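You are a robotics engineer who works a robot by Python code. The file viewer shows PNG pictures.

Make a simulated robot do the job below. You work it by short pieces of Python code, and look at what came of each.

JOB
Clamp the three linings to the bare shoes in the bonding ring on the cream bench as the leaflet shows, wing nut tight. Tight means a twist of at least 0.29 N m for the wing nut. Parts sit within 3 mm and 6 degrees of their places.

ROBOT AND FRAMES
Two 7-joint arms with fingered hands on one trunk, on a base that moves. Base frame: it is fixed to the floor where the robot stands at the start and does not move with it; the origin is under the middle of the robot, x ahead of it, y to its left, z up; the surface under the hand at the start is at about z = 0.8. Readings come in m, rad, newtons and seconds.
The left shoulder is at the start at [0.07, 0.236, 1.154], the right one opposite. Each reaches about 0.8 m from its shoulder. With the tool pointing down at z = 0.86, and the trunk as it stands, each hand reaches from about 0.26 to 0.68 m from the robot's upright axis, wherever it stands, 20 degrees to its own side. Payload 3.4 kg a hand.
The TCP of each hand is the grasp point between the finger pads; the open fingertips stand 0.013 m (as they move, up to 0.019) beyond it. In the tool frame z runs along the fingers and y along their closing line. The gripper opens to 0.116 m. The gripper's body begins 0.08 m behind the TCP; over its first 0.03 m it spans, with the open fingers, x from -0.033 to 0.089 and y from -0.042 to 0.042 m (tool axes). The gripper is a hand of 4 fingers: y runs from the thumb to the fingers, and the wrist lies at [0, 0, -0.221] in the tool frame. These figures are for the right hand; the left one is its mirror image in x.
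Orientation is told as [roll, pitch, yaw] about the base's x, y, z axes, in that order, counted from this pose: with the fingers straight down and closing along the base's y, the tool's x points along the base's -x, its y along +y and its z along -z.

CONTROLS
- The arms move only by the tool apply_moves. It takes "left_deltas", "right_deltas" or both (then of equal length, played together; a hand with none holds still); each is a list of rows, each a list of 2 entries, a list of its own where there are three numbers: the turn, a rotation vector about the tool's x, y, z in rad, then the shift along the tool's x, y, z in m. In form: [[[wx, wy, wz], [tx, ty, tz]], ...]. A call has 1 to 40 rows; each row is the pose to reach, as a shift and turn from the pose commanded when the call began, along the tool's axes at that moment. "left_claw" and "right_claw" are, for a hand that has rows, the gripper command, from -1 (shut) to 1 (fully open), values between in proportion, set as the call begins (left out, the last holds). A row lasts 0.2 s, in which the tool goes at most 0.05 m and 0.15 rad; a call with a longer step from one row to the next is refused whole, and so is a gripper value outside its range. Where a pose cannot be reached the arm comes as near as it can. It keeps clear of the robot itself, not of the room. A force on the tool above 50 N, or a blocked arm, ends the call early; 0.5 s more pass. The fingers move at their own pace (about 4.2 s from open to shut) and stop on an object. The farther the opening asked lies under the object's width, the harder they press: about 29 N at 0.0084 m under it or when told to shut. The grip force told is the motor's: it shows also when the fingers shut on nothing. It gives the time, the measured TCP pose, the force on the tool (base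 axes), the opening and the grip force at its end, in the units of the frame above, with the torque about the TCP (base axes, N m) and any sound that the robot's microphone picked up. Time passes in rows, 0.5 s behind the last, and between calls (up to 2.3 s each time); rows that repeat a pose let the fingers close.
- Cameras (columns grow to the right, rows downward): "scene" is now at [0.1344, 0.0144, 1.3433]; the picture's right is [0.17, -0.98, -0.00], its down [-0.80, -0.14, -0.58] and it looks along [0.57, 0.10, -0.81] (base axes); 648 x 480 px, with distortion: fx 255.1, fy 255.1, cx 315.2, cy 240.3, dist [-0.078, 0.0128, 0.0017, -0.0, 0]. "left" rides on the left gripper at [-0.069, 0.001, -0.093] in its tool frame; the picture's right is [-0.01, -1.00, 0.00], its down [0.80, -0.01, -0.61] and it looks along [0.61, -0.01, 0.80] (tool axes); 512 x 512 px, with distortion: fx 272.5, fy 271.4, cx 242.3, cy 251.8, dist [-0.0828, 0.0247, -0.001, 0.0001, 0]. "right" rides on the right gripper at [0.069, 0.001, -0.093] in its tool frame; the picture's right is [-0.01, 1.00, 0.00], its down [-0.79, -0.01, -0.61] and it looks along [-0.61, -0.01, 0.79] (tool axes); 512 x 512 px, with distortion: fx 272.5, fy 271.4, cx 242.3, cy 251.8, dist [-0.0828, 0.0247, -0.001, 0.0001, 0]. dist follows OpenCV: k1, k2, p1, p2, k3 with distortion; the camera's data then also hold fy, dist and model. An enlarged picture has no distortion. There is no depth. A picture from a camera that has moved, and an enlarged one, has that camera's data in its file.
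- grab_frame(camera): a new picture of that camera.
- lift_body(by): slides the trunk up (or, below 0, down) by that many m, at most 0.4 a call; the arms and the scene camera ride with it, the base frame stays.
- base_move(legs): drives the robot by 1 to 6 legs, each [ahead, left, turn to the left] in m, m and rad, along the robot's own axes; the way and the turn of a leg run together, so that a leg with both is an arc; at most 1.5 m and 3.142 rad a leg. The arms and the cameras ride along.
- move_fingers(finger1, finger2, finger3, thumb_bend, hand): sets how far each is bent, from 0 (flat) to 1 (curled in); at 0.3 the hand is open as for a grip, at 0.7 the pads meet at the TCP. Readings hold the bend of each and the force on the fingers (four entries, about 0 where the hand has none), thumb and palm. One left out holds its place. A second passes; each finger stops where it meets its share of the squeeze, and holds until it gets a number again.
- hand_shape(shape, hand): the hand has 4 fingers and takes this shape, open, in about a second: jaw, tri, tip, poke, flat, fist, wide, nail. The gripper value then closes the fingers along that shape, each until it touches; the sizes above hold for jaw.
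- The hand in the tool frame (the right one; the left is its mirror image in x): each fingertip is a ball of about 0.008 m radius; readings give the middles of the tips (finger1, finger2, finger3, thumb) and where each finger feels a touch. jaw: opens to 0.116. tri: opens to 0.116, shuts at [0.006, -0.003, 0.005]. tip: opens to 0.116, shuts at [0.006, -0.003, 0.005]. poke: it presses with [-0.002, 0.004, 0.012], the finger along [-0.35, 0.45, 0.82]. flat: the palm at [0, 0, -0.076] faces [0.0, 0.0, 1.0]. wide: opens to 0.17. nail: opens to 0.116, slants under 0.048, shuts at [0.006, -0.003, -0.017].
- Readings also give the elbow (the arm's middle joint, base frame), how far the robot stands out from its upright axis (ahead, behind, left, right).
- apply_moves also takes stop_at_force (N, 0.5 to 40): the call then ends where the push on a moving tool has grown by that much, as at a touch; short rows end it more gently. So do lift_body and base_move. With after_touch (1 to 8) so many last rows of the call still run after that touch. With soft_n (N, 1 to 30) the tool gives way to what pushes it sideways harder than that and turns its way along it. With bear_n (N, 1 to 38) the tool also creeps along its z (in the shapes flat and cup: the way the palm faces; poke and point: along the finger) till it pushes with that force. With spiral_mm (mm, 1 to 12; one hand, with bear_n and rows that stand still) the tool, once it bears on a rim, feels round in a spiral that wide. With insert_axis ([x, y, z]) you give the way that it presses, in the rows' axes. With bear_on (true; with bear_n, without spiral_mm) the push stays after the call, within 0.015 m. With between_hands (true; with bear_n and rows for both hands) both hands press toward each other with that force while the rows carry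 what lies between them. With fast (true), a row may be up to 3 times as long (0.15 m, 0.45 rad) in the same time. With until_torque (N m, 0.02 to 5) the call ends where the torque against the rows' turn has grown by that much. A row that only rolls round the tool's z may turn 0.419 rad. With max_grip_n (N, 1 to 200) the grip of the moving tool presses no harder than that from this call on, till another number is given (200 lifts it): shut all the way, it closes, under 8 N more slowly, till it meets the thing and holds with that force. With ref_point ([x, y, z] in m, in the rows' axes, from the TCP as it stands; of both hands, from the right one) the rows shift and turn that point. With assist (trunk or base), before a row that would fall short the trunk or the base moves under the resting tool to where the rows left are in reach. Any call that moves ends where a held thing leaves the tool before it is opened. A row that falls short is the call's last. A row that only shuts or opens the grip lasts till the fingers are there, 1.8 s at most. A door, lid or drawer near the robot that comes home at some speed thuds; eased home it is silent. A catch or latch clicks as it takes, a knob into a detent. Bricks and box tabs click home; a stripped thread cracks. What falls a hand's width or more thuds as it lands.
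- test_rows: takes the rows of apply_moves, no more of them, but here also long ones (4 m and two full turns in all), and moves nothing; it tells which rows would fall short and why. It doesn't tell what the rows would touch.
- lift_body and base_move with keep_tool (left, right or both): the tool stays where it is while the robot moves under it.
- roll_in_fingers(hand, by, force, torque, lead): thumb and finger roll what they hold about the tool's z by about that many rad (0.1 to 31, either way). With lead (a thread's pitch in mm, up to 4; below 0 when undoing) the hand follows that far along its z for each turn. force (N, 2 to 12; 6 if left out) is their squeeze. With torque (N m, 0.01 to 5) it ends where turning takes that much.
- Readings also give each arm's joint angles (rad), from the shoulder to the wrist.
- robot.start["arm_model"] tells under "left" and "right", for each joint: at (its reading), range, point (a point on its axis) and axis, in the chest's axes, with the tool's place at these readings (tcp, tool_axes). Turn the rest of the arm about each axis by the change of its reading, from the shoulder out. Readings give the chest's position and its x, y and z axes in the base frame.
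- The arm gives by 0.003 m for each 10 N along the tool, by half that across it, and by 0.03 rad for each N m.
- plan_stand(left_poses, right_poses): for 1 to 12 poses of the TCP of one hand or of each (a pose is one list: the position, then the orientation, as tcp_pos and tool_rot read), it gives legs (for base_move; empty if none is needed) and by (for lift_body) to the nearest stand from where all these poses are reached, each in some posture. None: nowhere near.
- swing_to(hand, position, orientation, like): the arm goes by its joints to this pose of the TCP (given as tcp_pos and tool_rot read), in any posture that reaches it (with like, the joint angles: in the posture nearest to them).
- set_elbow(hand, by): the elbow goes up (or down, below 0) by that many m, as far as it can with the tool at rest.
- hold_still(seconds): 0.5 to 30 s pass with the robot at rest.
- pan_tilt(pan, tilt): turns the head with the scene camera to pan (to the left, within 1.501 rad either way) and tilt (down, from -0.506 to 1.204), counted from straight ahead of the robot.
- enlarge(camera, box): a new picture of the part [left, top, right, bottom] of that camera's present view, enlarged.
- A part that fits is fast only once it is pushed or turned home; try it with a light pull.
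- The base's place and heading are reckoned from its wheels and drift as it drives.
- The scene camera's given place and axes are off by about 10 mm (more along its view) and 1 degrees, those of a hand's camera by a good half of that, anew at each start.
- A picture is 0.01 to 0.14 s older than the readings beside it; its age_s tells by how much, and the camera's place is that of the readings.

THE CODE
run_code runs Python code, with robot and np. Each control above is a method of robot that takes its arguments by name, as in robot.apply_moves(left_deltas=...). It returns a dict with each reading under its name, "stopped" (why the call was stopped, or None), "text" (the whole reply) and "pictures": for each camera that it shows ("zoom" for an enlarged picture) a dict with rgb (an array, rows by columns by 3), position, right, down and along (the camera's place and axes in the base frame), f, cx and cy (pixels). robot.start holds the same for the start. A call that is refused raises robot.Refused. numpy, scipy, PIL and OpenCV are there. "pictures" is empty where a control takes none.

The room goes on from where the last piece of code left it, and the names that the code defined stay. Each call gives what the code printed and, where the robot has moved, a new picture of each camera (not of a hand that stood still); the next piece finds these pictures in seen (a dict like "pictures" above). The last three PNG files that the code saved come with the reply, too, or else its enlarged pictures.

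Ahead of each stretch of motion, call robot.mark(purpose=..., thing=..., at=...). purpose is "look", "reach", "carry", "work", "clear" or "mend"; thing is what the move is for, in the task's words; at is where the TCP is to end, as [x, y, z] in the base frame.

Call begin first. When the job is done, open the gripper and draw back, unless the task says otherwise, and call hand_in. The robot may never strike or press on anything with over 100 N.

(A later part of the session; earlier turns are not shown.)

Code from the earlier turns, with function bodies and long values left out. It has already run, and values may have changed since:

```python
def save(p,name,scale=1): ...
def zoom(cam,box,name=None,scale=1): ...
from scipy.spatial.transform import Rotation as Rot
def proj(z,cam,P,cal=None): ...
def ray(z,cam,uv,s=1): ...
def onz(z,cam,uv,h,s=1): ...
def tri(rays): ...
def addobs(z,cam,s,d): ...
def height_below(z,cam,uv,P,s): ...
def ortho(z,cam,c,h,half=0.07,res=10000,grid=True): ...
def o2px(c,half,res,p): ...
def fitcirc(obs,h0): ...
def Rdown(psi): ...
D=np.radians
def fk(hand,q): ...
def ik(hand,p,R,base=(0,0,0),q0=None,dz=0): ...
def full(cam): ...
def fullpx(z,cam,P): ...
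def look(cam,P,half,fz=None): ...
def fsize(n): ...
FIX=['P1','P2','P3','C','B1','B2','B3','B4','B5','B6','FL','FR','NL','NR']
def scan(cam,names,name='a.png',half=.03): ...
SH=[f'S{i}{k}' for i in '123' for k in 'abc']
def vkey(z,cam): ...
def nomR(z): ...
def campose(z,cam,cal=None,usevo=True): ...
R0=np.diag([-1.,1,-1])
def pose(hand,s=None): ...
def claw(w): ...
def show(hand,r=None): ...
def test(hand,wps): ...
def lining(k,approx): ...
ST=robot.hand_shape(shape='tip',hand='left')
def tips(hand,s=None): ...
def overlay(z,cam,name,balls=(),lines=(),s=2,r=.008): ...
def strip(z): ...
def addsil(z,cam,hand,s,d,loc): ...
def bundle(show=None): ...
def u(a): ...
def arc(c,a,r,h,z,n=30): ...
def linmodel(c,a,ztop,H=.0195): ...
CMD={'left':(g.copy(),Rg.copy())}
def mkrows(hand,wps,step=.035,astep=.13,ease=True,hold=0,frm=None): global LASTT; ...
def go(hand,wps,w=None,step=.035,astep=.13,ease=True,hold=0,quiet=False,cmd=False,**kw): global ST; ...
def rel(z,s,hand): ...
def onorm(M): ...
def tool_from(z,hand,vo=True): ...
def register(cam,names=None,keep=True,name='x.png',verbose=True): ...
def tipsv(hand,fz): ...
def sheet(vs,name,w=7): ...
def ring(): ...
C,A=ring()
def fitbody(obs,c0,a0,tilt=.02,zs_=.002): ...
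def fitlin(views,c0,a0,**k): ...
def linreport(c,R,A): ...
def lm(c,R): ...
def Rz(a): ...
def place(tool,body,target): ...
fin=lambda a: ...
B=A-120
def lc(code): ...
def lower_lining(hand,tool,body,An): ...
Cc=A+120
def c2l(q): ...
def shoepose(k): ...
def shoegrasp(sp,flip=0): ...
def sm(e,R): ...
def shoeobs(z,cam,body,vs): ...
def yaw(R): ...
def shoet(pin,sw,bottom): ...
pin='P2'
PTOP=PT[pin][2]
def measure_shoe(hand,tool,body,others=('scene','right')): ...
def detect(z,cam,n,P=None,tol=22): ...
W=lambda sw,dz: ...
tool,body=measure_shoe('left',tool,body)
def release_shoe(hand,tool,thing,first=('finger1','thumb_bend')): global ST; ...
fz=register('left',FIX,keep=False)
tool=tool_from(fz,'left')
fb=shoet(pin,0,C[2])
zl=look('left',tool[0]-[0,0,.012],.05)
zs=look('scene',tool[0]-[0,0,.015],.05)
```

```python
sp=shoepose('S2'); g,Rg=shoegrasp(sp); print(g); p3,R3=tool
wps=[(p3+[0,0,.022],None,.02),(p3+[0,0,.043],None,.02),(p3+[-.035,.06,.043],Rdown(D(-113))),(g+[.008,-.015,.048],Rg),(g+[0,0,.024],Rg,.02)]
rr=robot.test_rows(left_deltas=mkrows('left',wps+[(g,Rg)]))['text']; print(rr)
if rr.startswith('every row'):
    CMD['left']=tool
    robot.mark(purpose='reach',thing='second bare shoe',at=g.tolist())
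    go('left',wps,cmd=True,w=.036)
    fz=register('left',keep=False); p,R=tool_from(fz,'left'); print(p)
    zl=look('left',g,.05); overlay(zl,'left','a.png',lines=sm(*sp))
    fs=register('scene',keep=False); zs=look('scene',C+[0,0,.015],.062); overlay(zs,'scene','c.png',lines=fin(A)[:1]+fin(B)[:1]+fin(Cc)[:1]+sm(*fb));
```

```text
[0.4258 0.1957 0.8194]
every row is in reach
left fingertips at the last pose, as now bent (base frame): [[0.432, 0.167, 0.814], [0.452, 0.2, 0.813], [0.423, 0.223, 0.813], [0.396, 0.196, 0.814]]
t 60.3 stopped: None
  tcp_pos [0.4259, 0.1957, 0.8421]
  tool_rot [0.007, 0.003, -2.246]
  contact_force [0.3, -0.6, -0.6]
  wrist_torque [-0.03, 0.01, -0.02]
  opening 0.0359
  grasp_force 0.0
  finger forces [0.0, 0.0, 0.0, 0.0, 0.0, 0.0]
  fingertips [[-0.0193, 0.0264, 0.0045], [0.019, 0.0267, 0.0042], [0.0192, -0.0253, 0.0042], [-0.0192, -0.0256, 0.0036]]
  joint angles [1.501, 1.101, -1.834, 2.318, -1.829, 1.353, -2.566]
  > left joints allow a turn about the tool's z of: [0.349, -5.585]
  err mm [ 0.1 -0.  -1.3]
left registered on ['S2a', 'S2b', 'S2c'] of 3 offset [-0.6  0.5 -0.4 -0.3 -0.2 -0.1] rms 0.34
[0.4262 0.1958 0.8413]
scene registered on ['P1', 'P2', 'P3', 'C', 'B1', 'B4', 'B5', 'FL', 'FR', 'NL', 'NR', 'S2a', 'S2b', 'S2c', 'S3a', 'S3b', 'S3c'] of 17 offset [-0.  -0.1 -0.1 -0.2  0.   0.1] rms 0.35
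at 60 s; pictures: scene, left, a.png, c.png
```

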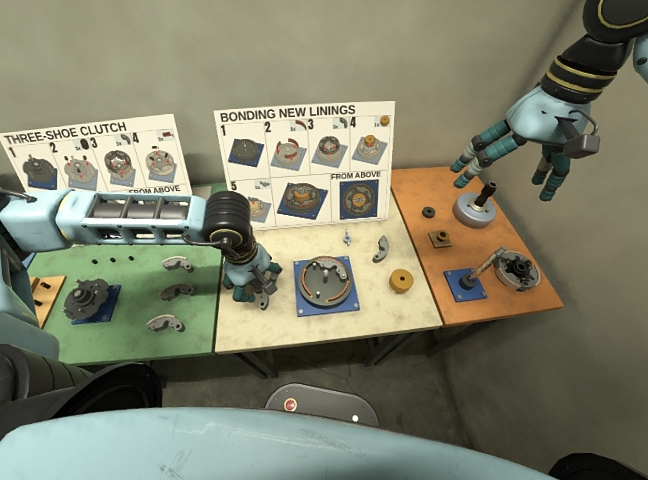

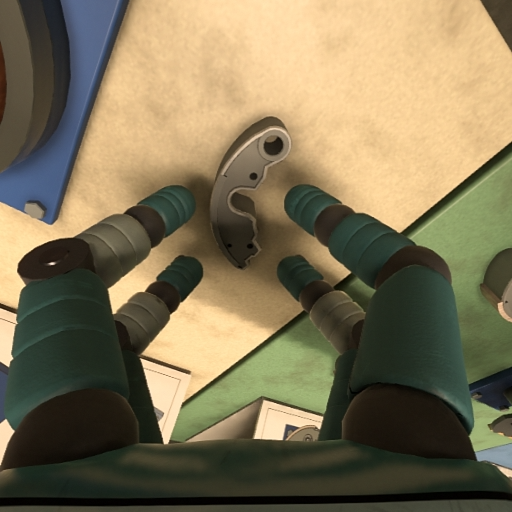

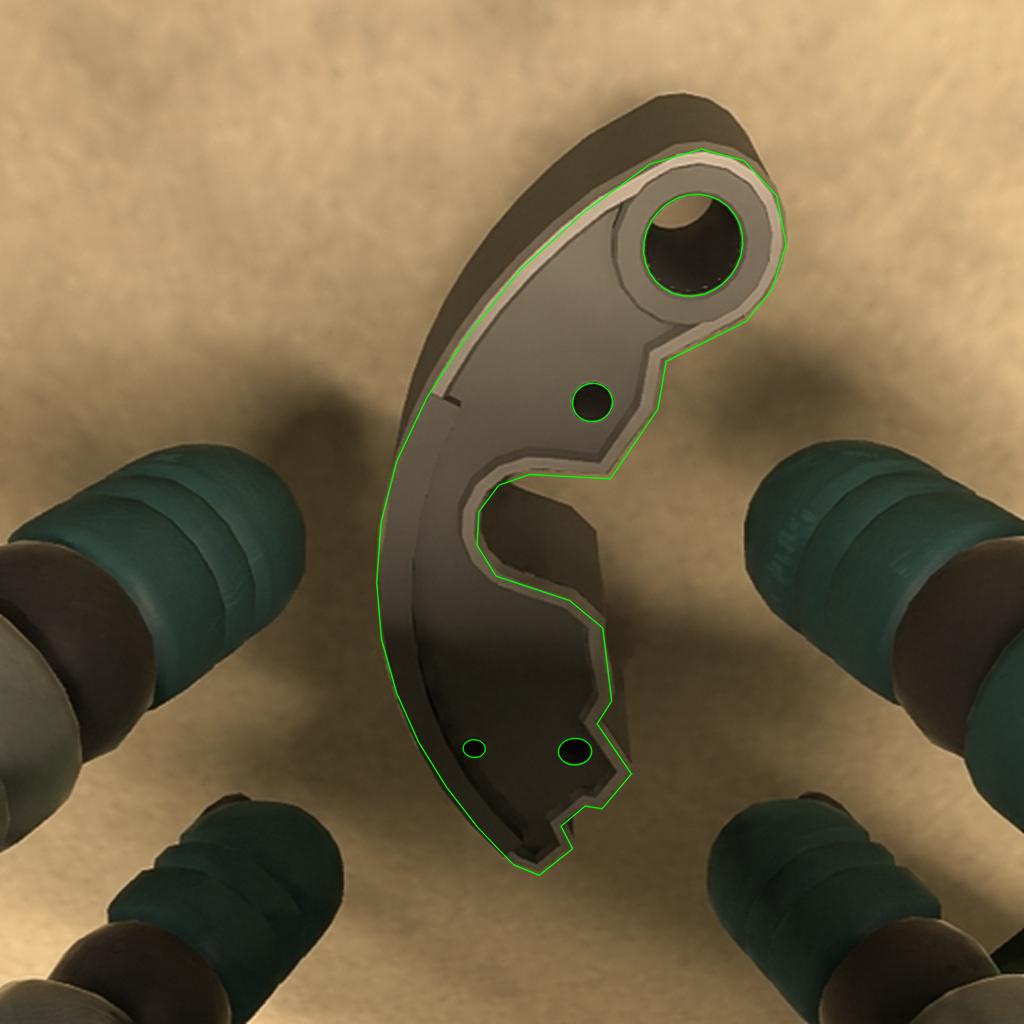

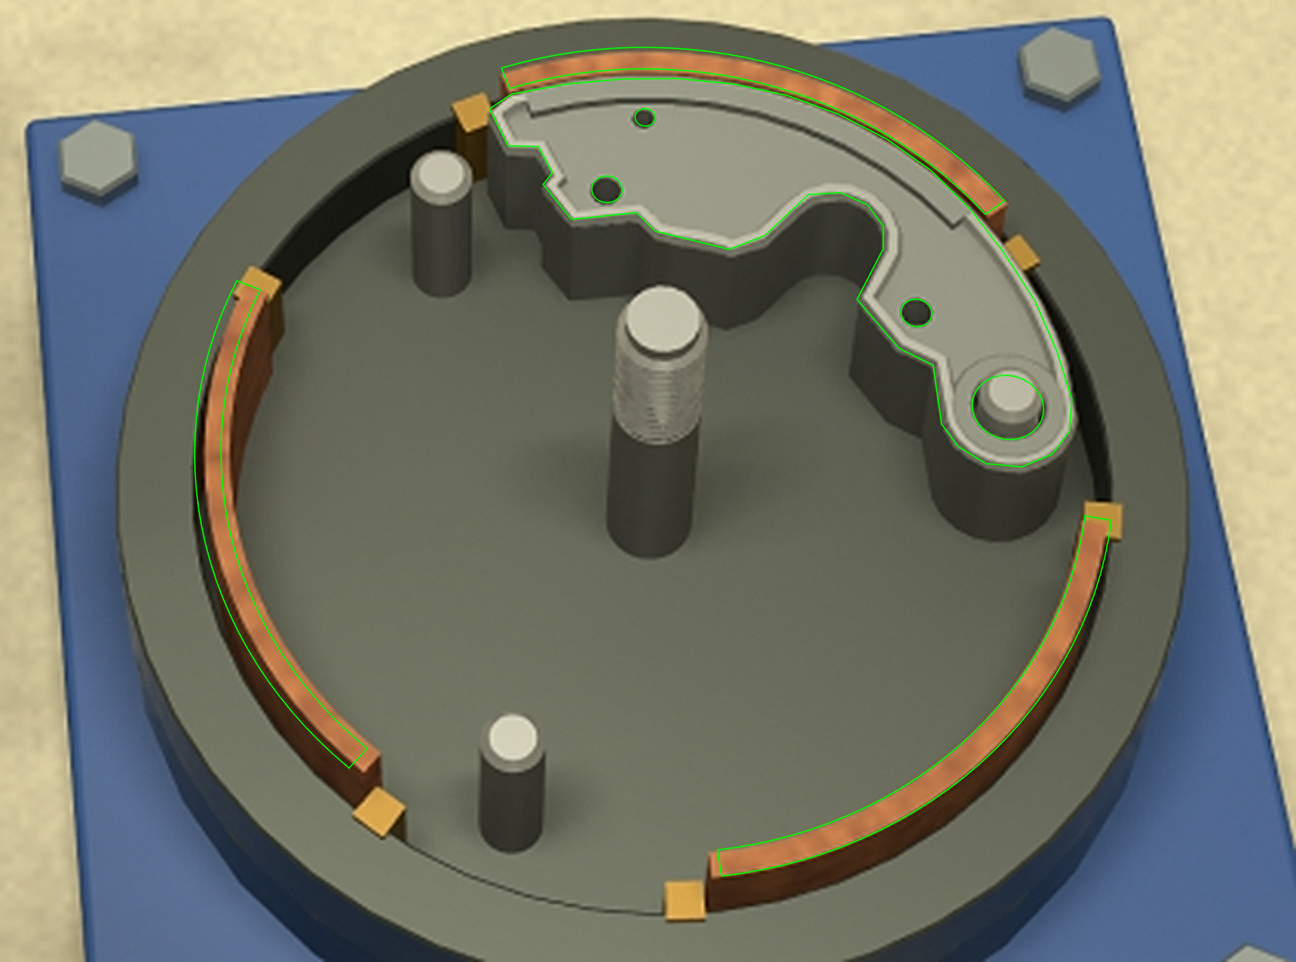

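```python
FEAT=FIX+SH[6:]
def grip_shoe(hand,tool,g,Rg,sp):
    CMD[hand]=tool
    go(hand,[(g+[0,0,.015],Rg),(g,Rg)],step=.008,cmd=True,stop_at_force=4,ease=False,quiet=True)
    print(ST['stopped'],ST[hand+'_tcp_pos'],ST[hand+'_finger forces']); assert not ST['stopped']
    go(hand,[CMD[hand]],w=0,cmd=True,hold=0,max_grip_n=12)
    fz=register(hand,keep=False); tool=tool_from(fz,hand); print(tool[0],ST.get(hand+'_touch'))
    zl=look(hand,g,.05); overlay(zl,hand,'a.png',lines=sm(*sp))
    ob=shoeobs(zl,hand,sp,[]); assert len(ob)>=3 and min(np.array(ST[hand+'_finger forces'])[[0,1,2,4]])>4
    return tool,fitbody(ob,sp[0],yaw(sp[1]),tilt=.005,zs_=.0004)
tool,body=grip_shoe('left',(p,R),g,Rg,sp)
pin='P1'; p,R=tool
t,Rt=place(tool,body,shoet(pin,4,PTOP+.026)); print(t)
CMD['left']=tool
robot.mark(purpose='carry',thing='second bare shoe',at=[t[0],t[1],.852])
go('left',[(p+[0,0,.012],R,.015),(p+[.012,-.02,.065],Rdown(D(-65))),(t+[0,.004,.012],Rt),(t,Rt,.012)],cmd=True,astep=.145)
tool,body=measure_shoe('left',tool,body)
```

```text
None [0.4254, 0.1957, 0.8188] [0.0, 0.1, 0.1, 0.0, 0.1, 0.0]
t 63.3 stopped: None
  tcp_pos [0.4253, 0.1958, 0.8186]
  tool_rot [-0.001, -0.002, -2.247]
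  contact_force [0.2, 0.5, -0.9]
  wrist_torque [0.03, -0.01, -0.01]
  opening 0.0198
  grasp_force 8.5
  finger forces [6.9, 7.9, 8.6, 0.0, 5.9, 0.0]
  fingertips [[-0.018, 0.0181, 0.0041], [0.0192, 0.0159, 0.0046], [0.0189, -0.0171, 0.0048], [-0.019, -0.0161, 0.0039]]
  joint angles [1.454, 1.079, -1.861, 2.281, -1.876, 1.312, -2.566]
  > left joints allow a turn about the tool's z of: [0.349, -5.585]
  err mm [-0.5  0.1 -0.8]
no features
[0.4257 0.1956 0.8183] [[-0.0162, 0.0118, 0.0042], [0.0172, 0.0111, 0.004], [0.0192, -0.0112, 0.0048], [-0.0219, -0.0104, 0.0042]]
fit rms 0.3 offset mm [-0.07 -0.9  -0.32] rot deg [-0.17  0.23  0.69]
[0.4597 0.0796 0.8881]
t 68.1 stopped: None
  tcp_pos [0.4613, 0.0799, 0.8907]
  tool_rot [-0.005, -0.002, 0.348]
  contact_force [0.4, -0.5, -1.8]
  wrist_torque [0.01, 0.02, 0.01]
  opening 0.0196
  grasp_force 12.0
  finger forces [11.0, 10.4, 12.5, 0.0, 8.9, 0.1]
  fingertips [[-0.0189, 0.0171, 0.0047], [0.0192, 0.0159, 0.0046], [0.0189, -0.0171, 0.0048], [-0.019, -0.0161, 0.0039]]
  joint angles [1.518, 0.646, -1.648, 2.084, -1.667, 1.491, 0.22]
  > left joints allow a turn about the tool's z of: [3.142, -2.793]
  err mm [1.6 0.3 2.6]
left registered on ['P2', 'B1', 'B3', 'B6', 'FL', 'FR', 'NL'] of 7 offset [-1.5  1.4  0.8  0.2  0.2  0.4] rms 0.59
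tool [0.4605 0.0802 0.8906]
[('left', 'a'), ('left', 'b'), ('left', 'c'), ('scene', 'b'), ('scene', 'c')]
fit rms 0.19 offset mm [-0.01 -0.21 -0.34] rot deg [ 0.05 -0.4   0.09]
eye bottom - pin top mm [ 0.88  0.34 28.3 ] eye top [ 0.75  0.32 47.3 ] swing 3.94 over floor 51.4
at 68 s; pictures: scene, left, b.png, a.png, c.png
```

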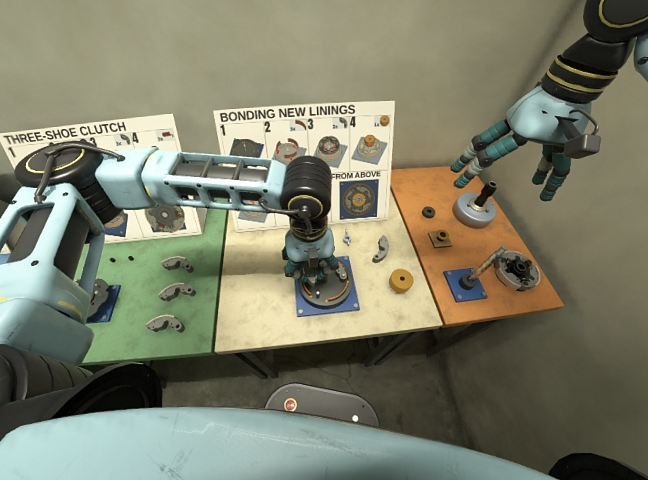

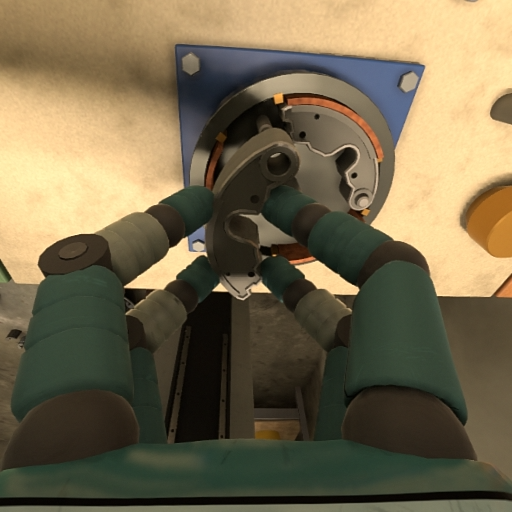

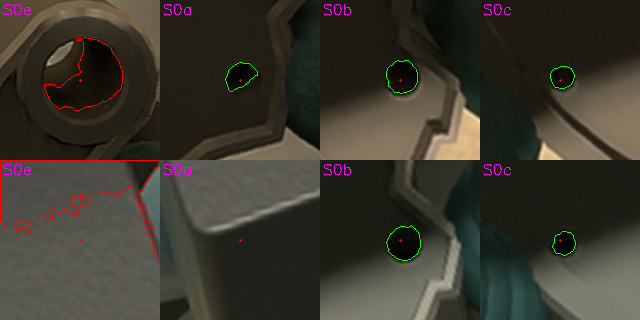

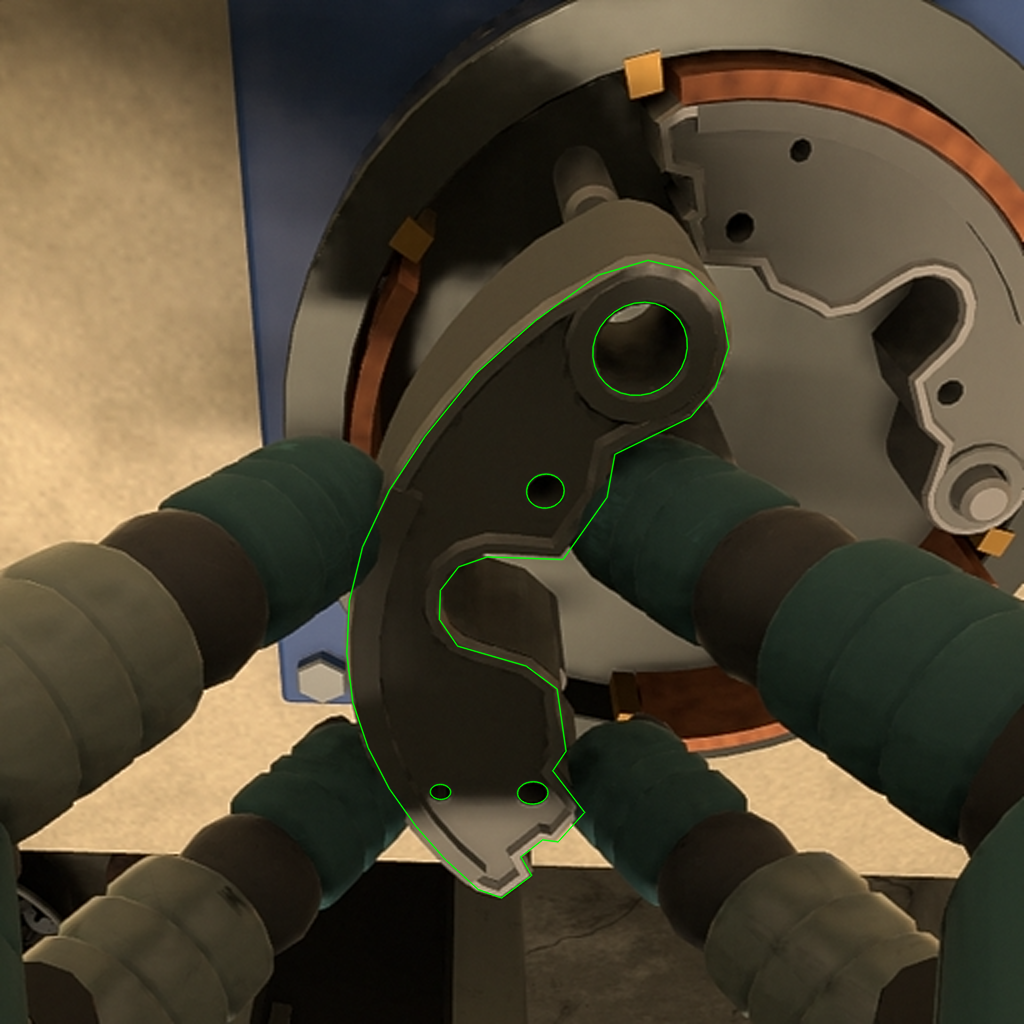

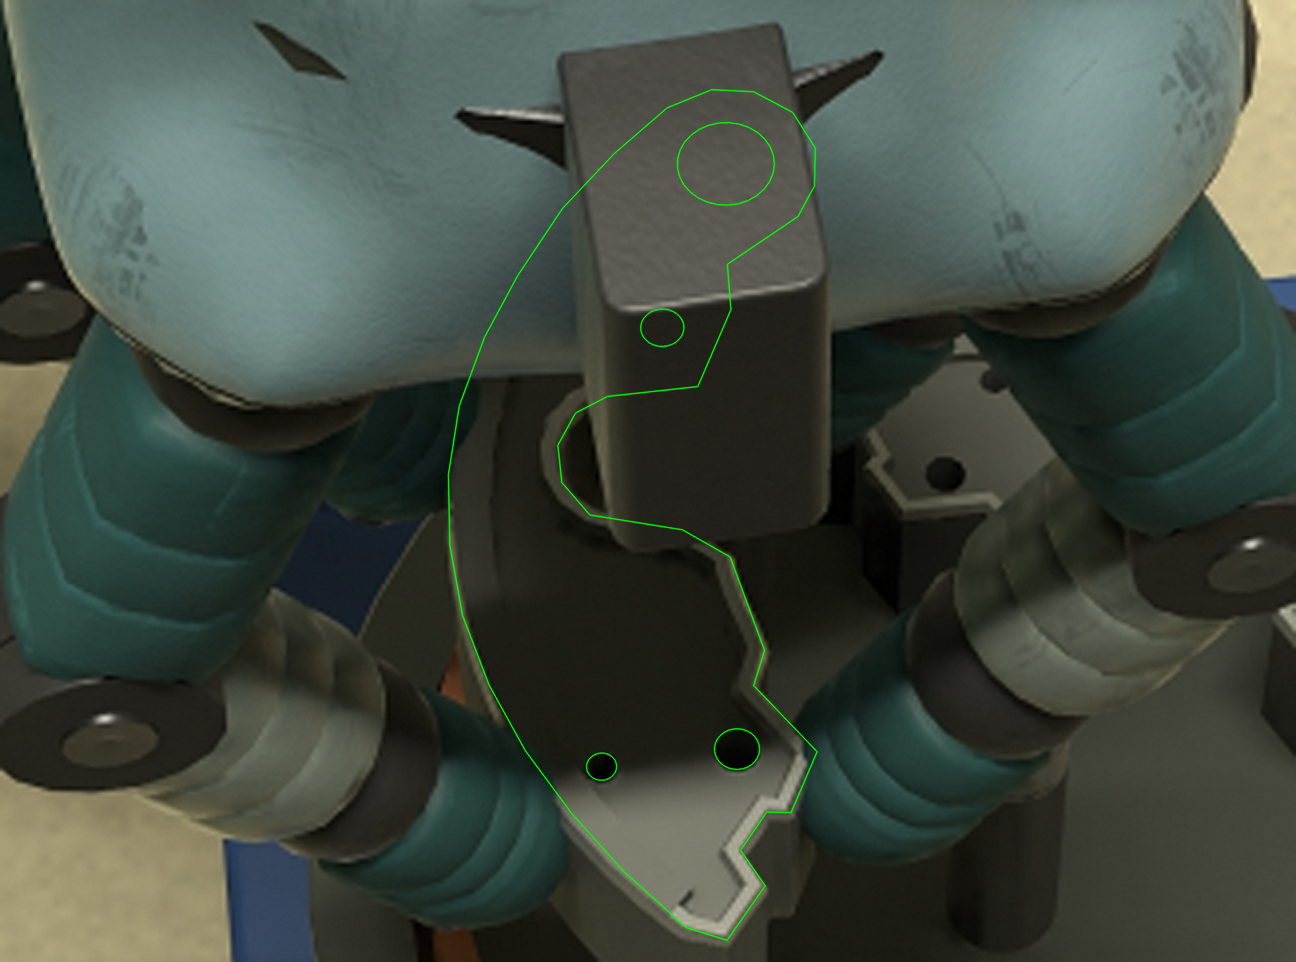

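```python
CMD['left']=tool
go('left',[W(3.8,.018),W(3.8,.003)],step=.008,cmd=True,ease=False,stop_at_force=3)
tool,body=measure_shoe('left',tool,body,('scene',))
import os
for f in('b.png','c.png'): os.remove(f)
```

```text
t 69.6 stopped: None
  tcp_pos [0.4587, 0.0806, 0.8654]
  tool_rot [-0.002, 0.008, 0.346]
  contact_force [0.3, 0.6, -1.4]
  wrist_torque [0.0, 0.0, 0.0]
  opening 0.0196
  grasp_force 12.4
  finger forces [10.9, 10.1, 12.3, 0.0, 8.9, 0.0]
  fingertips [[-0.0189, 0.0171, 0.0047], [0.0192, 0.0159, 0.0046], [0.0189, -0.0171, 0.0048], [-0.019, -0.0161, 0.0039]]
  joint angles [1.473, 0.639, -1.684, 2.063, -1.716, 1.452, 0.213]
  > left joints allow a turn about the tool's z of: [3.142, -2.793]
  err mm [-1.1  0.6 -0.1]
left registered on ['B1', 'B6', 'FR'] of 3 offset [-0.3  0.6  0.2 -0.4 -0.5  0.2] rms 0.4
tool [0.459  0.0801 0.8655]
[('left', 'e'), ('left', 'a'), ('left', 'b'), ('left', 'c'), ('scene', 'c')]
fit rms 0.52 offset mm [ 0.08 -0.18 -0.57] rot deg [-0.22  0.81 -0.21]
eye bottom - pin top mm [-0.9  -0.01  2.2 ] eye top [-0.64  0.06 21.19] swing 3.75 over floor 25.3
at 70 s; pictures: scene, left, a.png
```

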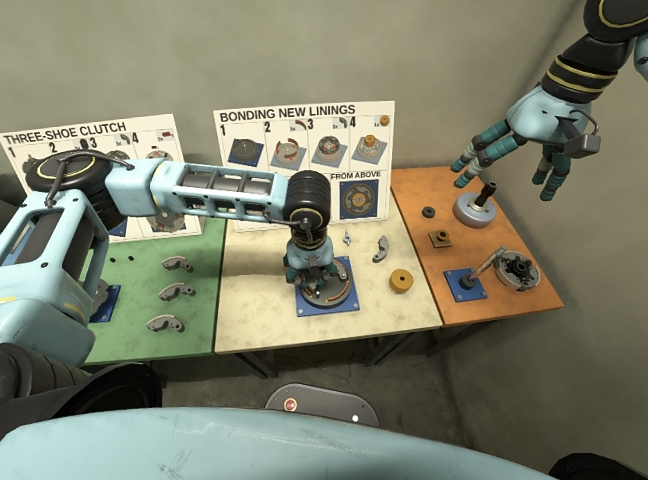

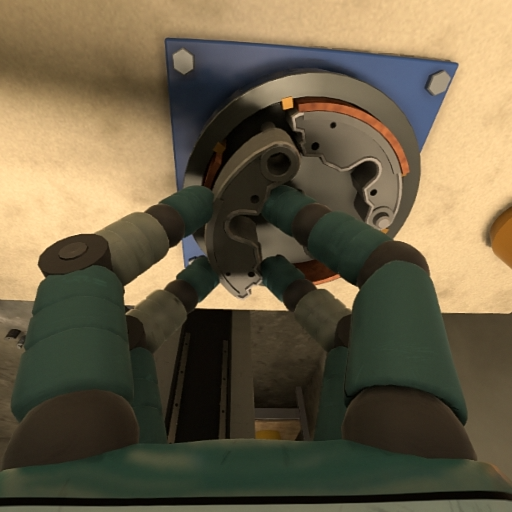

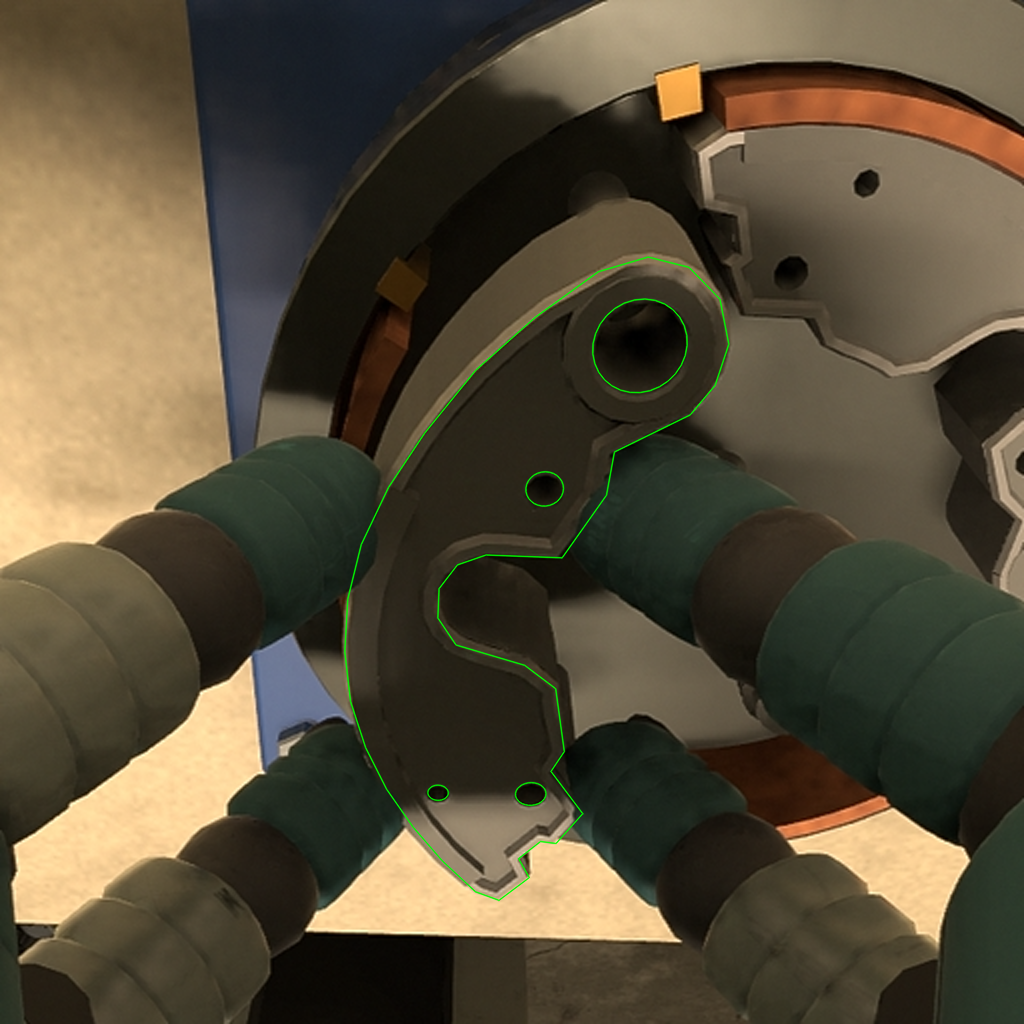

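```python
CMD['left']=tool
body=(body[0]+[.0002,0,0],Rot.from_rotvec([-D(.1),D(.45),0]).as_matrix()@Rz(yaw(body[1])))
go('left',[W(3.8,.0016)+(.0012,),W(3.8,-.0055),W(3,-.007),W(0,-.0088),W(0,-.0115)],step=.0014,astep=.025,cmd=True,ease=False,stop_at_force=3)
tool,body=measure_shoe('left',tool,body,('scene',)); os.remove('b.png')
```

```text
t 72.3 stopped: None
  tcp_pos [0.4615, 0.0812, 0.8522]
  tool_rot [-0.002, 0.004, 0.281]
  contact_force [0.2, -0.5, -1.9]
  wrist_torque [0.01, -0.01, 0.0]
  opening 0.0197
  grasp_force 12.1
  finger forces [10.8, 10.1, 12.4, 0.0, 8.5, 0.1]
  fingertips [[-0.0189, 0.0171, 0.0047], [0.0192, 0.0159, 0.0046], [0.0189, -0.0171, 0.0048], [-0.019, -0.0161, 0.0039]]
  joint angles [1.452, 0.641, -1.707, 2.054, -1.751, 1.429, 0.141]
  > left joints allow a turn about the tool's z of: [3.142, -3.142]
  err mm [ 1.9 -1.4  0.7]
left registered on ['B1', 'B6', 'FR'] of 3 offset [-0.5  0.2 -0.8 -0.1 -0.3 -0.1] rms 0.67
tool [0.4602 0.0825 0.8517]
[('left', 'e'), ('left', 'a'), ('left', 'c'), ('scene', 'b'), ('scene', 'c')]
fit rms 0.6 offset mm [-0.3  -0.36 -0.19] rot deg [ 0.21  0.76 -0.37]
eye bottom - pin top mm [  0.1   -0.4  -11.54] eye top [ 0.36 -0.47  7.46] swing -0.38 over floor 11.6
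at 73 s; pictures: scene, left, a.png, c.png
```

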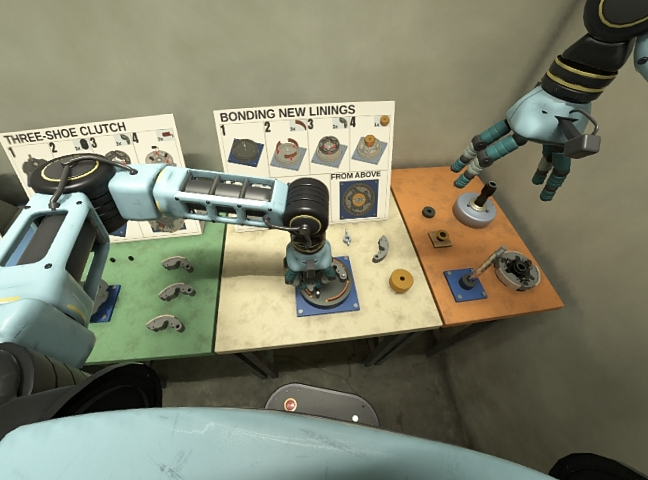

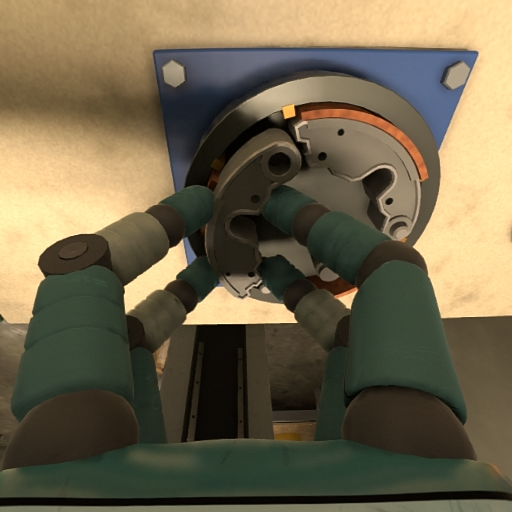

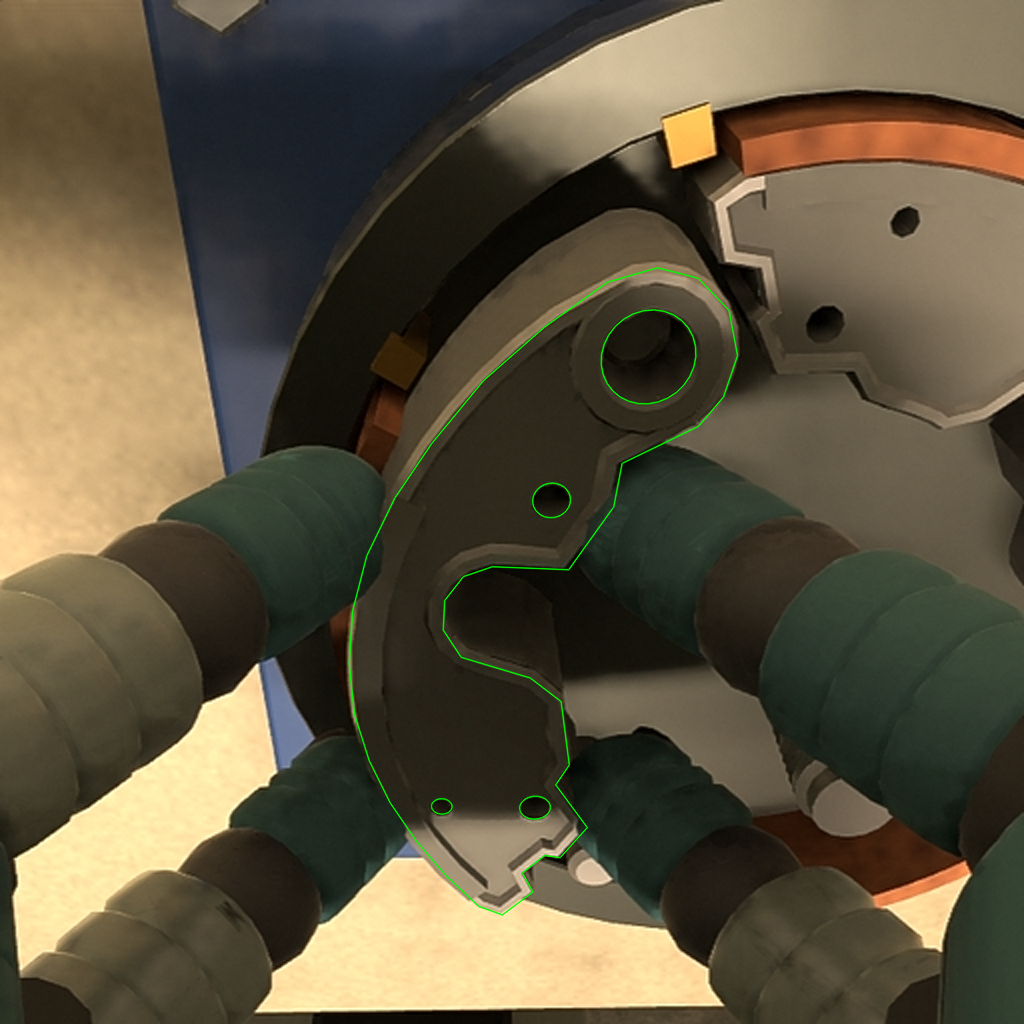

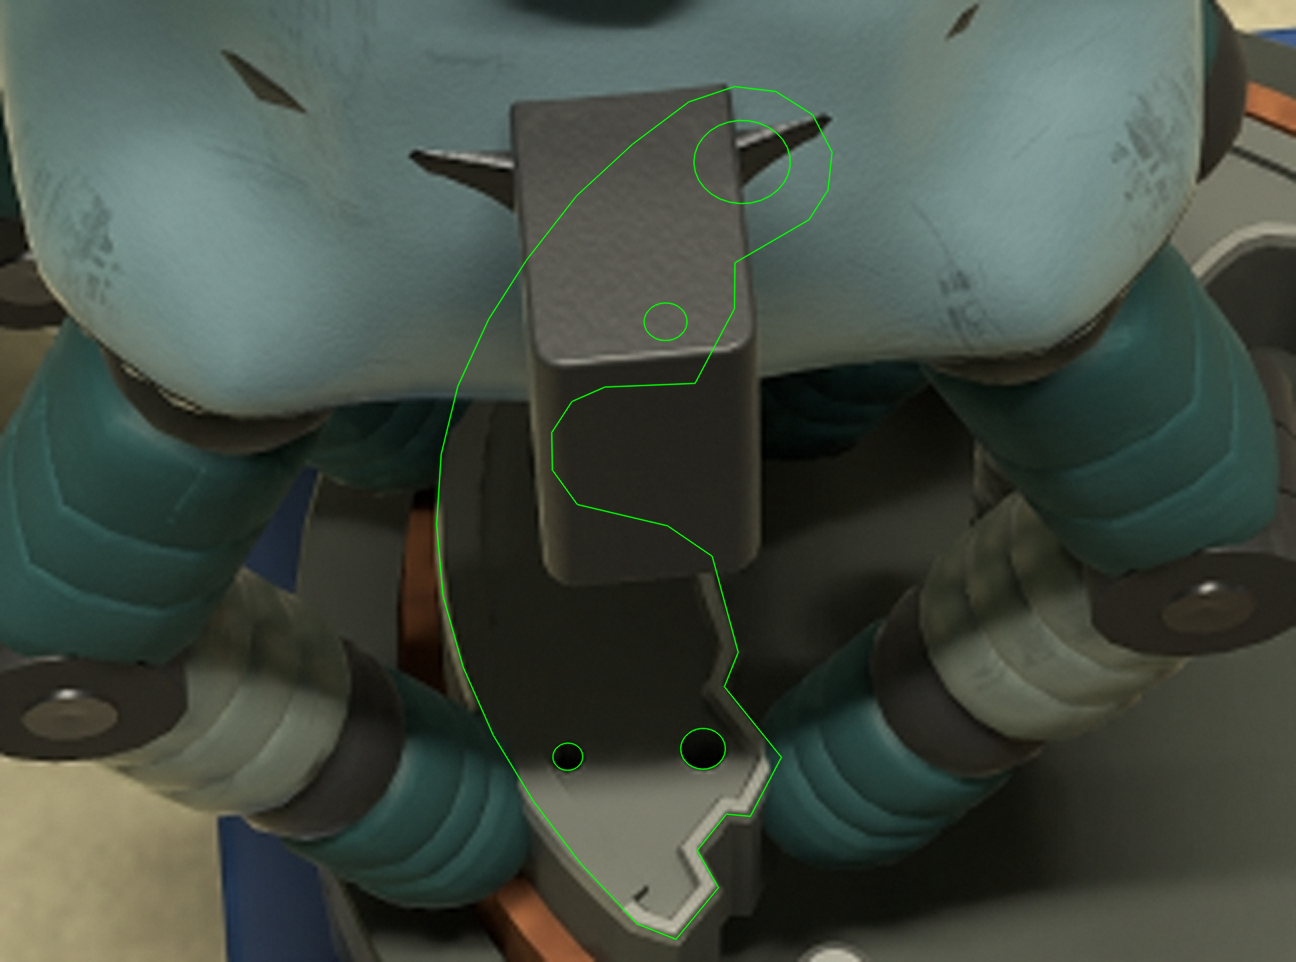

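```python
release_shoe('left',tool,'second bare shoe'); os.remove('d.png')
fz=register('left',FIX,keep=False); tool=tool_from(fz,'left')
fb=shoet(pin,0,C[2])
zl=look('left',tool[0]-[0,0,.012],.05); overlay(zl,'left','a.png',lines=sm(*fb))
fs=register('scene',keep=False); zs=look('scene',tool[0]-[0,0,.015],.05); overlay(zs,'scene','c.png',lines=sm(*fb));
```

```text
[0.64, 0.65, 0.64, 0.63]
[0.59, 0.64, 0.64, 0.59] [0.0, 6.7, 5.2, 0.0, 0.0, 0.0] [[-0.0193, 0.0245, 0.0031], [0.02, 0.0178, 0.005], [0.0189, -0.0171, 0.0048], [-0.0189, -0.024, 0.0042]]
t 74.5 stopped: None
  tcp_pos [0.4618, 0.082, 0.8523]
  tool_rot [-0.002, 0.006, 0.281]
  contact_force [-0.5, -0.3, 1.2]
  wrist_torque [-0.02, 0.01, -0.02]
  opening 0.0279
  grasp_force 0.1
  finger forces [0.0, 0.3, 0.0, 0.0, 0.0, 0.0]
  fingertips [[-0.0191, 0.0215, 0.0027], [0.0188, 0.018, 0.0054], [0.0189, -0.019, 0.0053], [-0.019, -0.0231, 0.0043]]
  joint angles [1.452, 0.639, -1.707, 2.049, -1.751, 1.429, 0.14]
  > left joints allow a turn about the tool's z of: [3.142, -3.142]
  err mm [ 1.6 -0.5  0.6]
left registered on ['P3', 'B1', 'B6', 'FR'] of 5 offset [ 0.1  1.  -1.1  0.1  0.5 -0.5] rms 0.78
scene registered on ['P2', 'P3', 'B4', 'B5', 'FR', 'NL', 'NR', 'S3a', 'S3b', 'S3c'] of 10 offset [-0.   0.  -0.1 -0.   0.2 -0.1] rms 0.15
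at 74 s; pictures: scene, left, a.png, c.png
```

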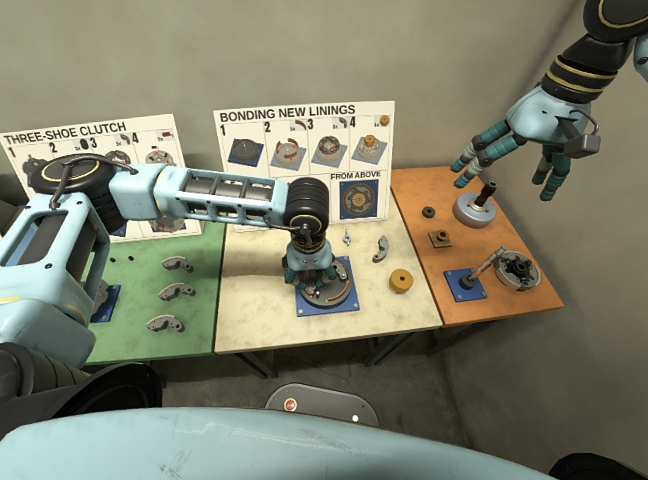

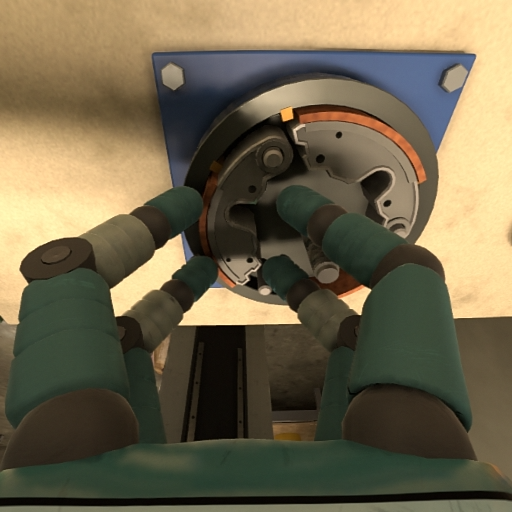

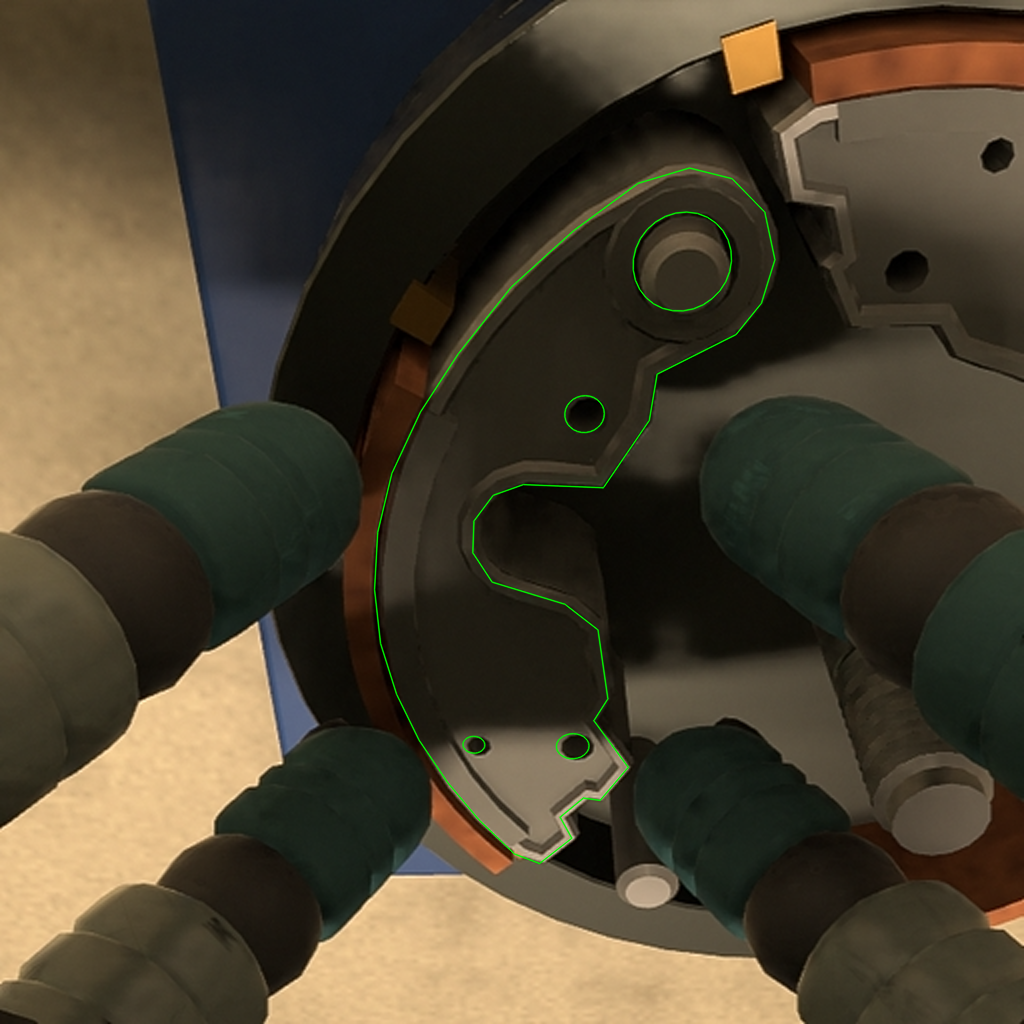

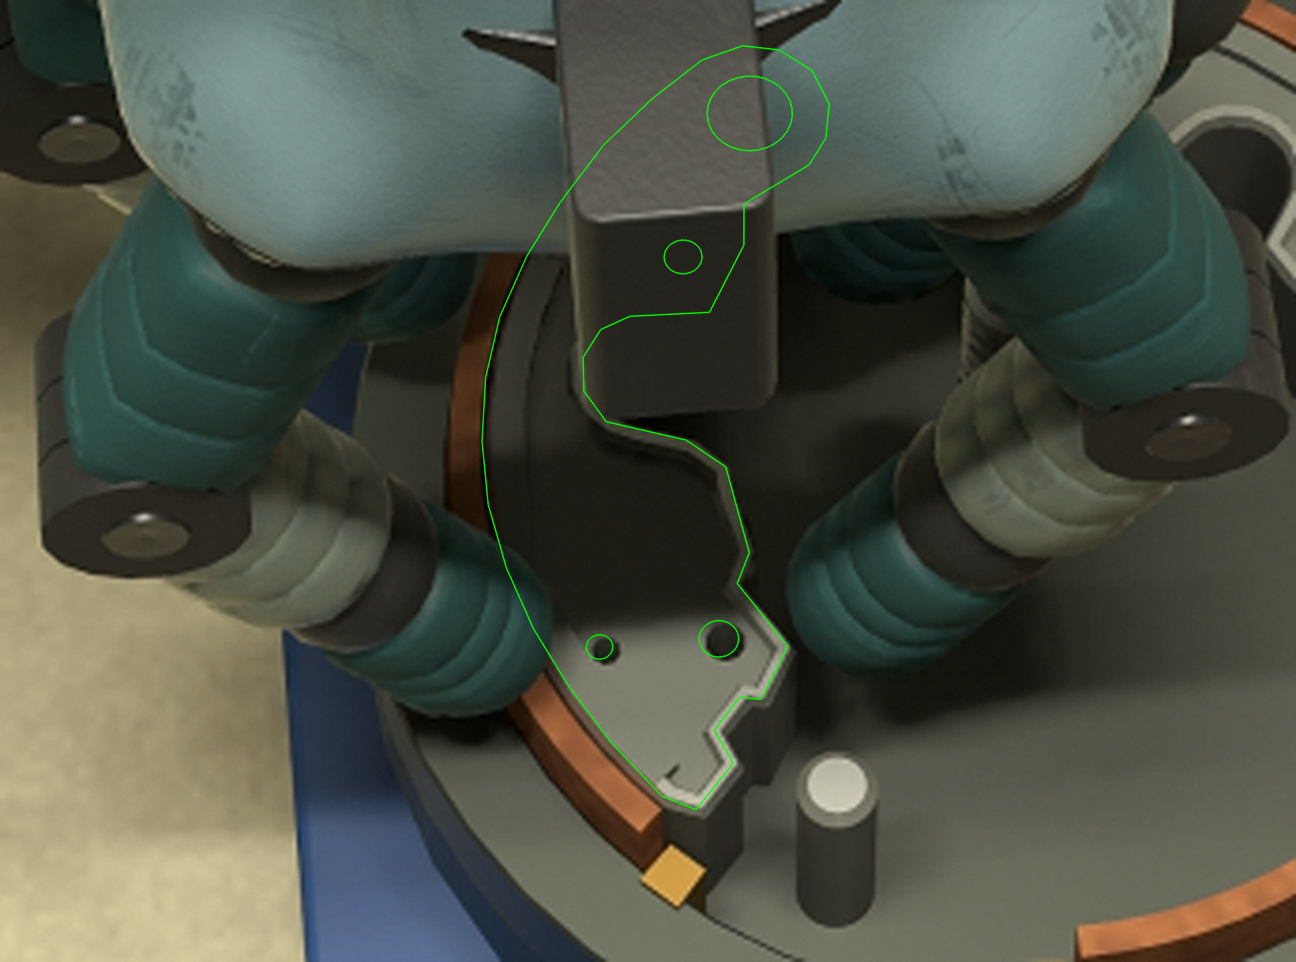

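```python
sp=shoepose('S3'); g,Rg=shoegrasp(sp,180); print(g,yaw(Rg@R0)); p3,R3=tool
park=np.array([.52,.255,.97])
rl=mkrows('left',[(p3+[0,0,.022],None,.02),(p3+[0,0,.045],None,.02),(park,Rdown(D(75)))],frm=tool); CMD['left']=LASTT
rr=mkrows('right',[(g+[-.003,-.01,.075],Rg),(g+[0,0,.03],Rg,.02)],step=.028); CMD['right']=LASTT
n=max(len(rl),len(rr)); print(len(rl),len(rr)); rl+=[rl[-1]]*(n-len(rl)); rr+=[rr[-1]]*(n-len(rr))
tx=robot.test_rows(left_deltas=rl,right_deltas=rr)['text']; print(tx); assert tx.startswith('every row')
robot.mark(purpose='reach',thing='third bare shoe',at=g.tolist())
ST=robot.apply_moves(left_deltas=rl,right_deltas=rr,right_claw=claw(.036),left_claw=claw(.06)); show('right'); show('left')
fz=register('right',name='b.png'); p,R=tool_from(fz,'right'); print(p)
zr=look('right',g,.05); overlay(zr,'right','a.png',tipsv('right',fz),sm(*sp))
fl=register('left'); zl=look('left',C+[0,0,.015],.062); overlay(zl,'left','c.png',lines=fin(A)[:1]+fin(B)[:1]+fin(Cc)[:1]+sm(*fb));
```

```text
[ 0.5952 -0.0796  0.8194] -1.1970186708093178
13 13
every row is in reach
left fingertips at the last pose, as now bent (base frame): [[0.502, 0.279, 0.967], [0.496, 0.241, 0.965], [0.532, 0.232, 0.965], [0.546, 0.268, 0.966]]
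right fingertips at the last pose, as now bent (base frame): [[0.576, -0.013, 0.845], [0.614, -0.014, 0.845], [0.612, -0.146, 0.845], [0.574, -0.145, 0.845]]
t 78.4 stopped: None
  tcp_pos [0.5939, -0.0798, 0.8506]
  tool_rot [0.005, -0.003, -0.019]
  contact_force [0.6, 0.1, -0.1]
  wrist_torque [-0.01, -0.02, 0.01]
  opening 0.0354
  grasp_force 0.0
  finger forces [0.0, 0.0, 0.0, 0.0, 0.1, 0.0]
  fingertips [[0.0187, 0.0259, 0.0055], [-0.0194, 0.0263, 0.0044], [-0.0195, -0.0257, 0.0054], [0.0189, -0.0265, 0.0046]]
  joint angles [1.37, 0.429, -1.546, 1.445, 1.395, -1.484, -0.531]
  > left joints allow a turn about the tool's z of: [3.491, -2.269]
  > right joints allow a turn about the tool's z of: [3.491, -2.443]
t 78.4 stopped: None
  tcp_pos [0.5172, 0.2554, 0.9701]
  tool_rot [-0.003, -0.005, 1.31]
  contact_force [0.4, -0.8, -0.8]
  wrist_torque [0.0, -0.01, -0.01]
  opening 0.0588
  grasp_force 0.1
  finger forces [0.0, 0.0, 0.0, 0.0, 0.0, 0.1]
  fingertips [[-0.0185, 0.0377, 0.0042], [0.0187, 0.0378, 0.0055], [0.0195, -0.0381, 0.0056], [-0.0192, -0.0385, 0.0034]]
  joint angles [1.646, 1.119, -1.536, 1.995, -1.504, 1.649, 0.62]
  > left joints allow a turn about the tool's z of: [3.491, -2.269]
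  > right joints allow a turn about the tool's z of: [3.491, -2.443]
right registered on ['FR', 'S3a', 'S3b', 'S3c'] of 4 offset [-0.7 -0.6  0.9  0.1 -0.4 -0.2] rms 0.13
[ 0.5952 -0.0802  0.8509]
left registered on ['P3', 'C', 'B1', 'B4', 'B6', 'FL', 'FR', 'NL', 'S3a'] of 9 offset [-0.8  0.3  0.3  0.2 -1.8  0.5] rms 0.55
at 78 s; pictures: scene, right, left, b.png, a.png, c.png
```

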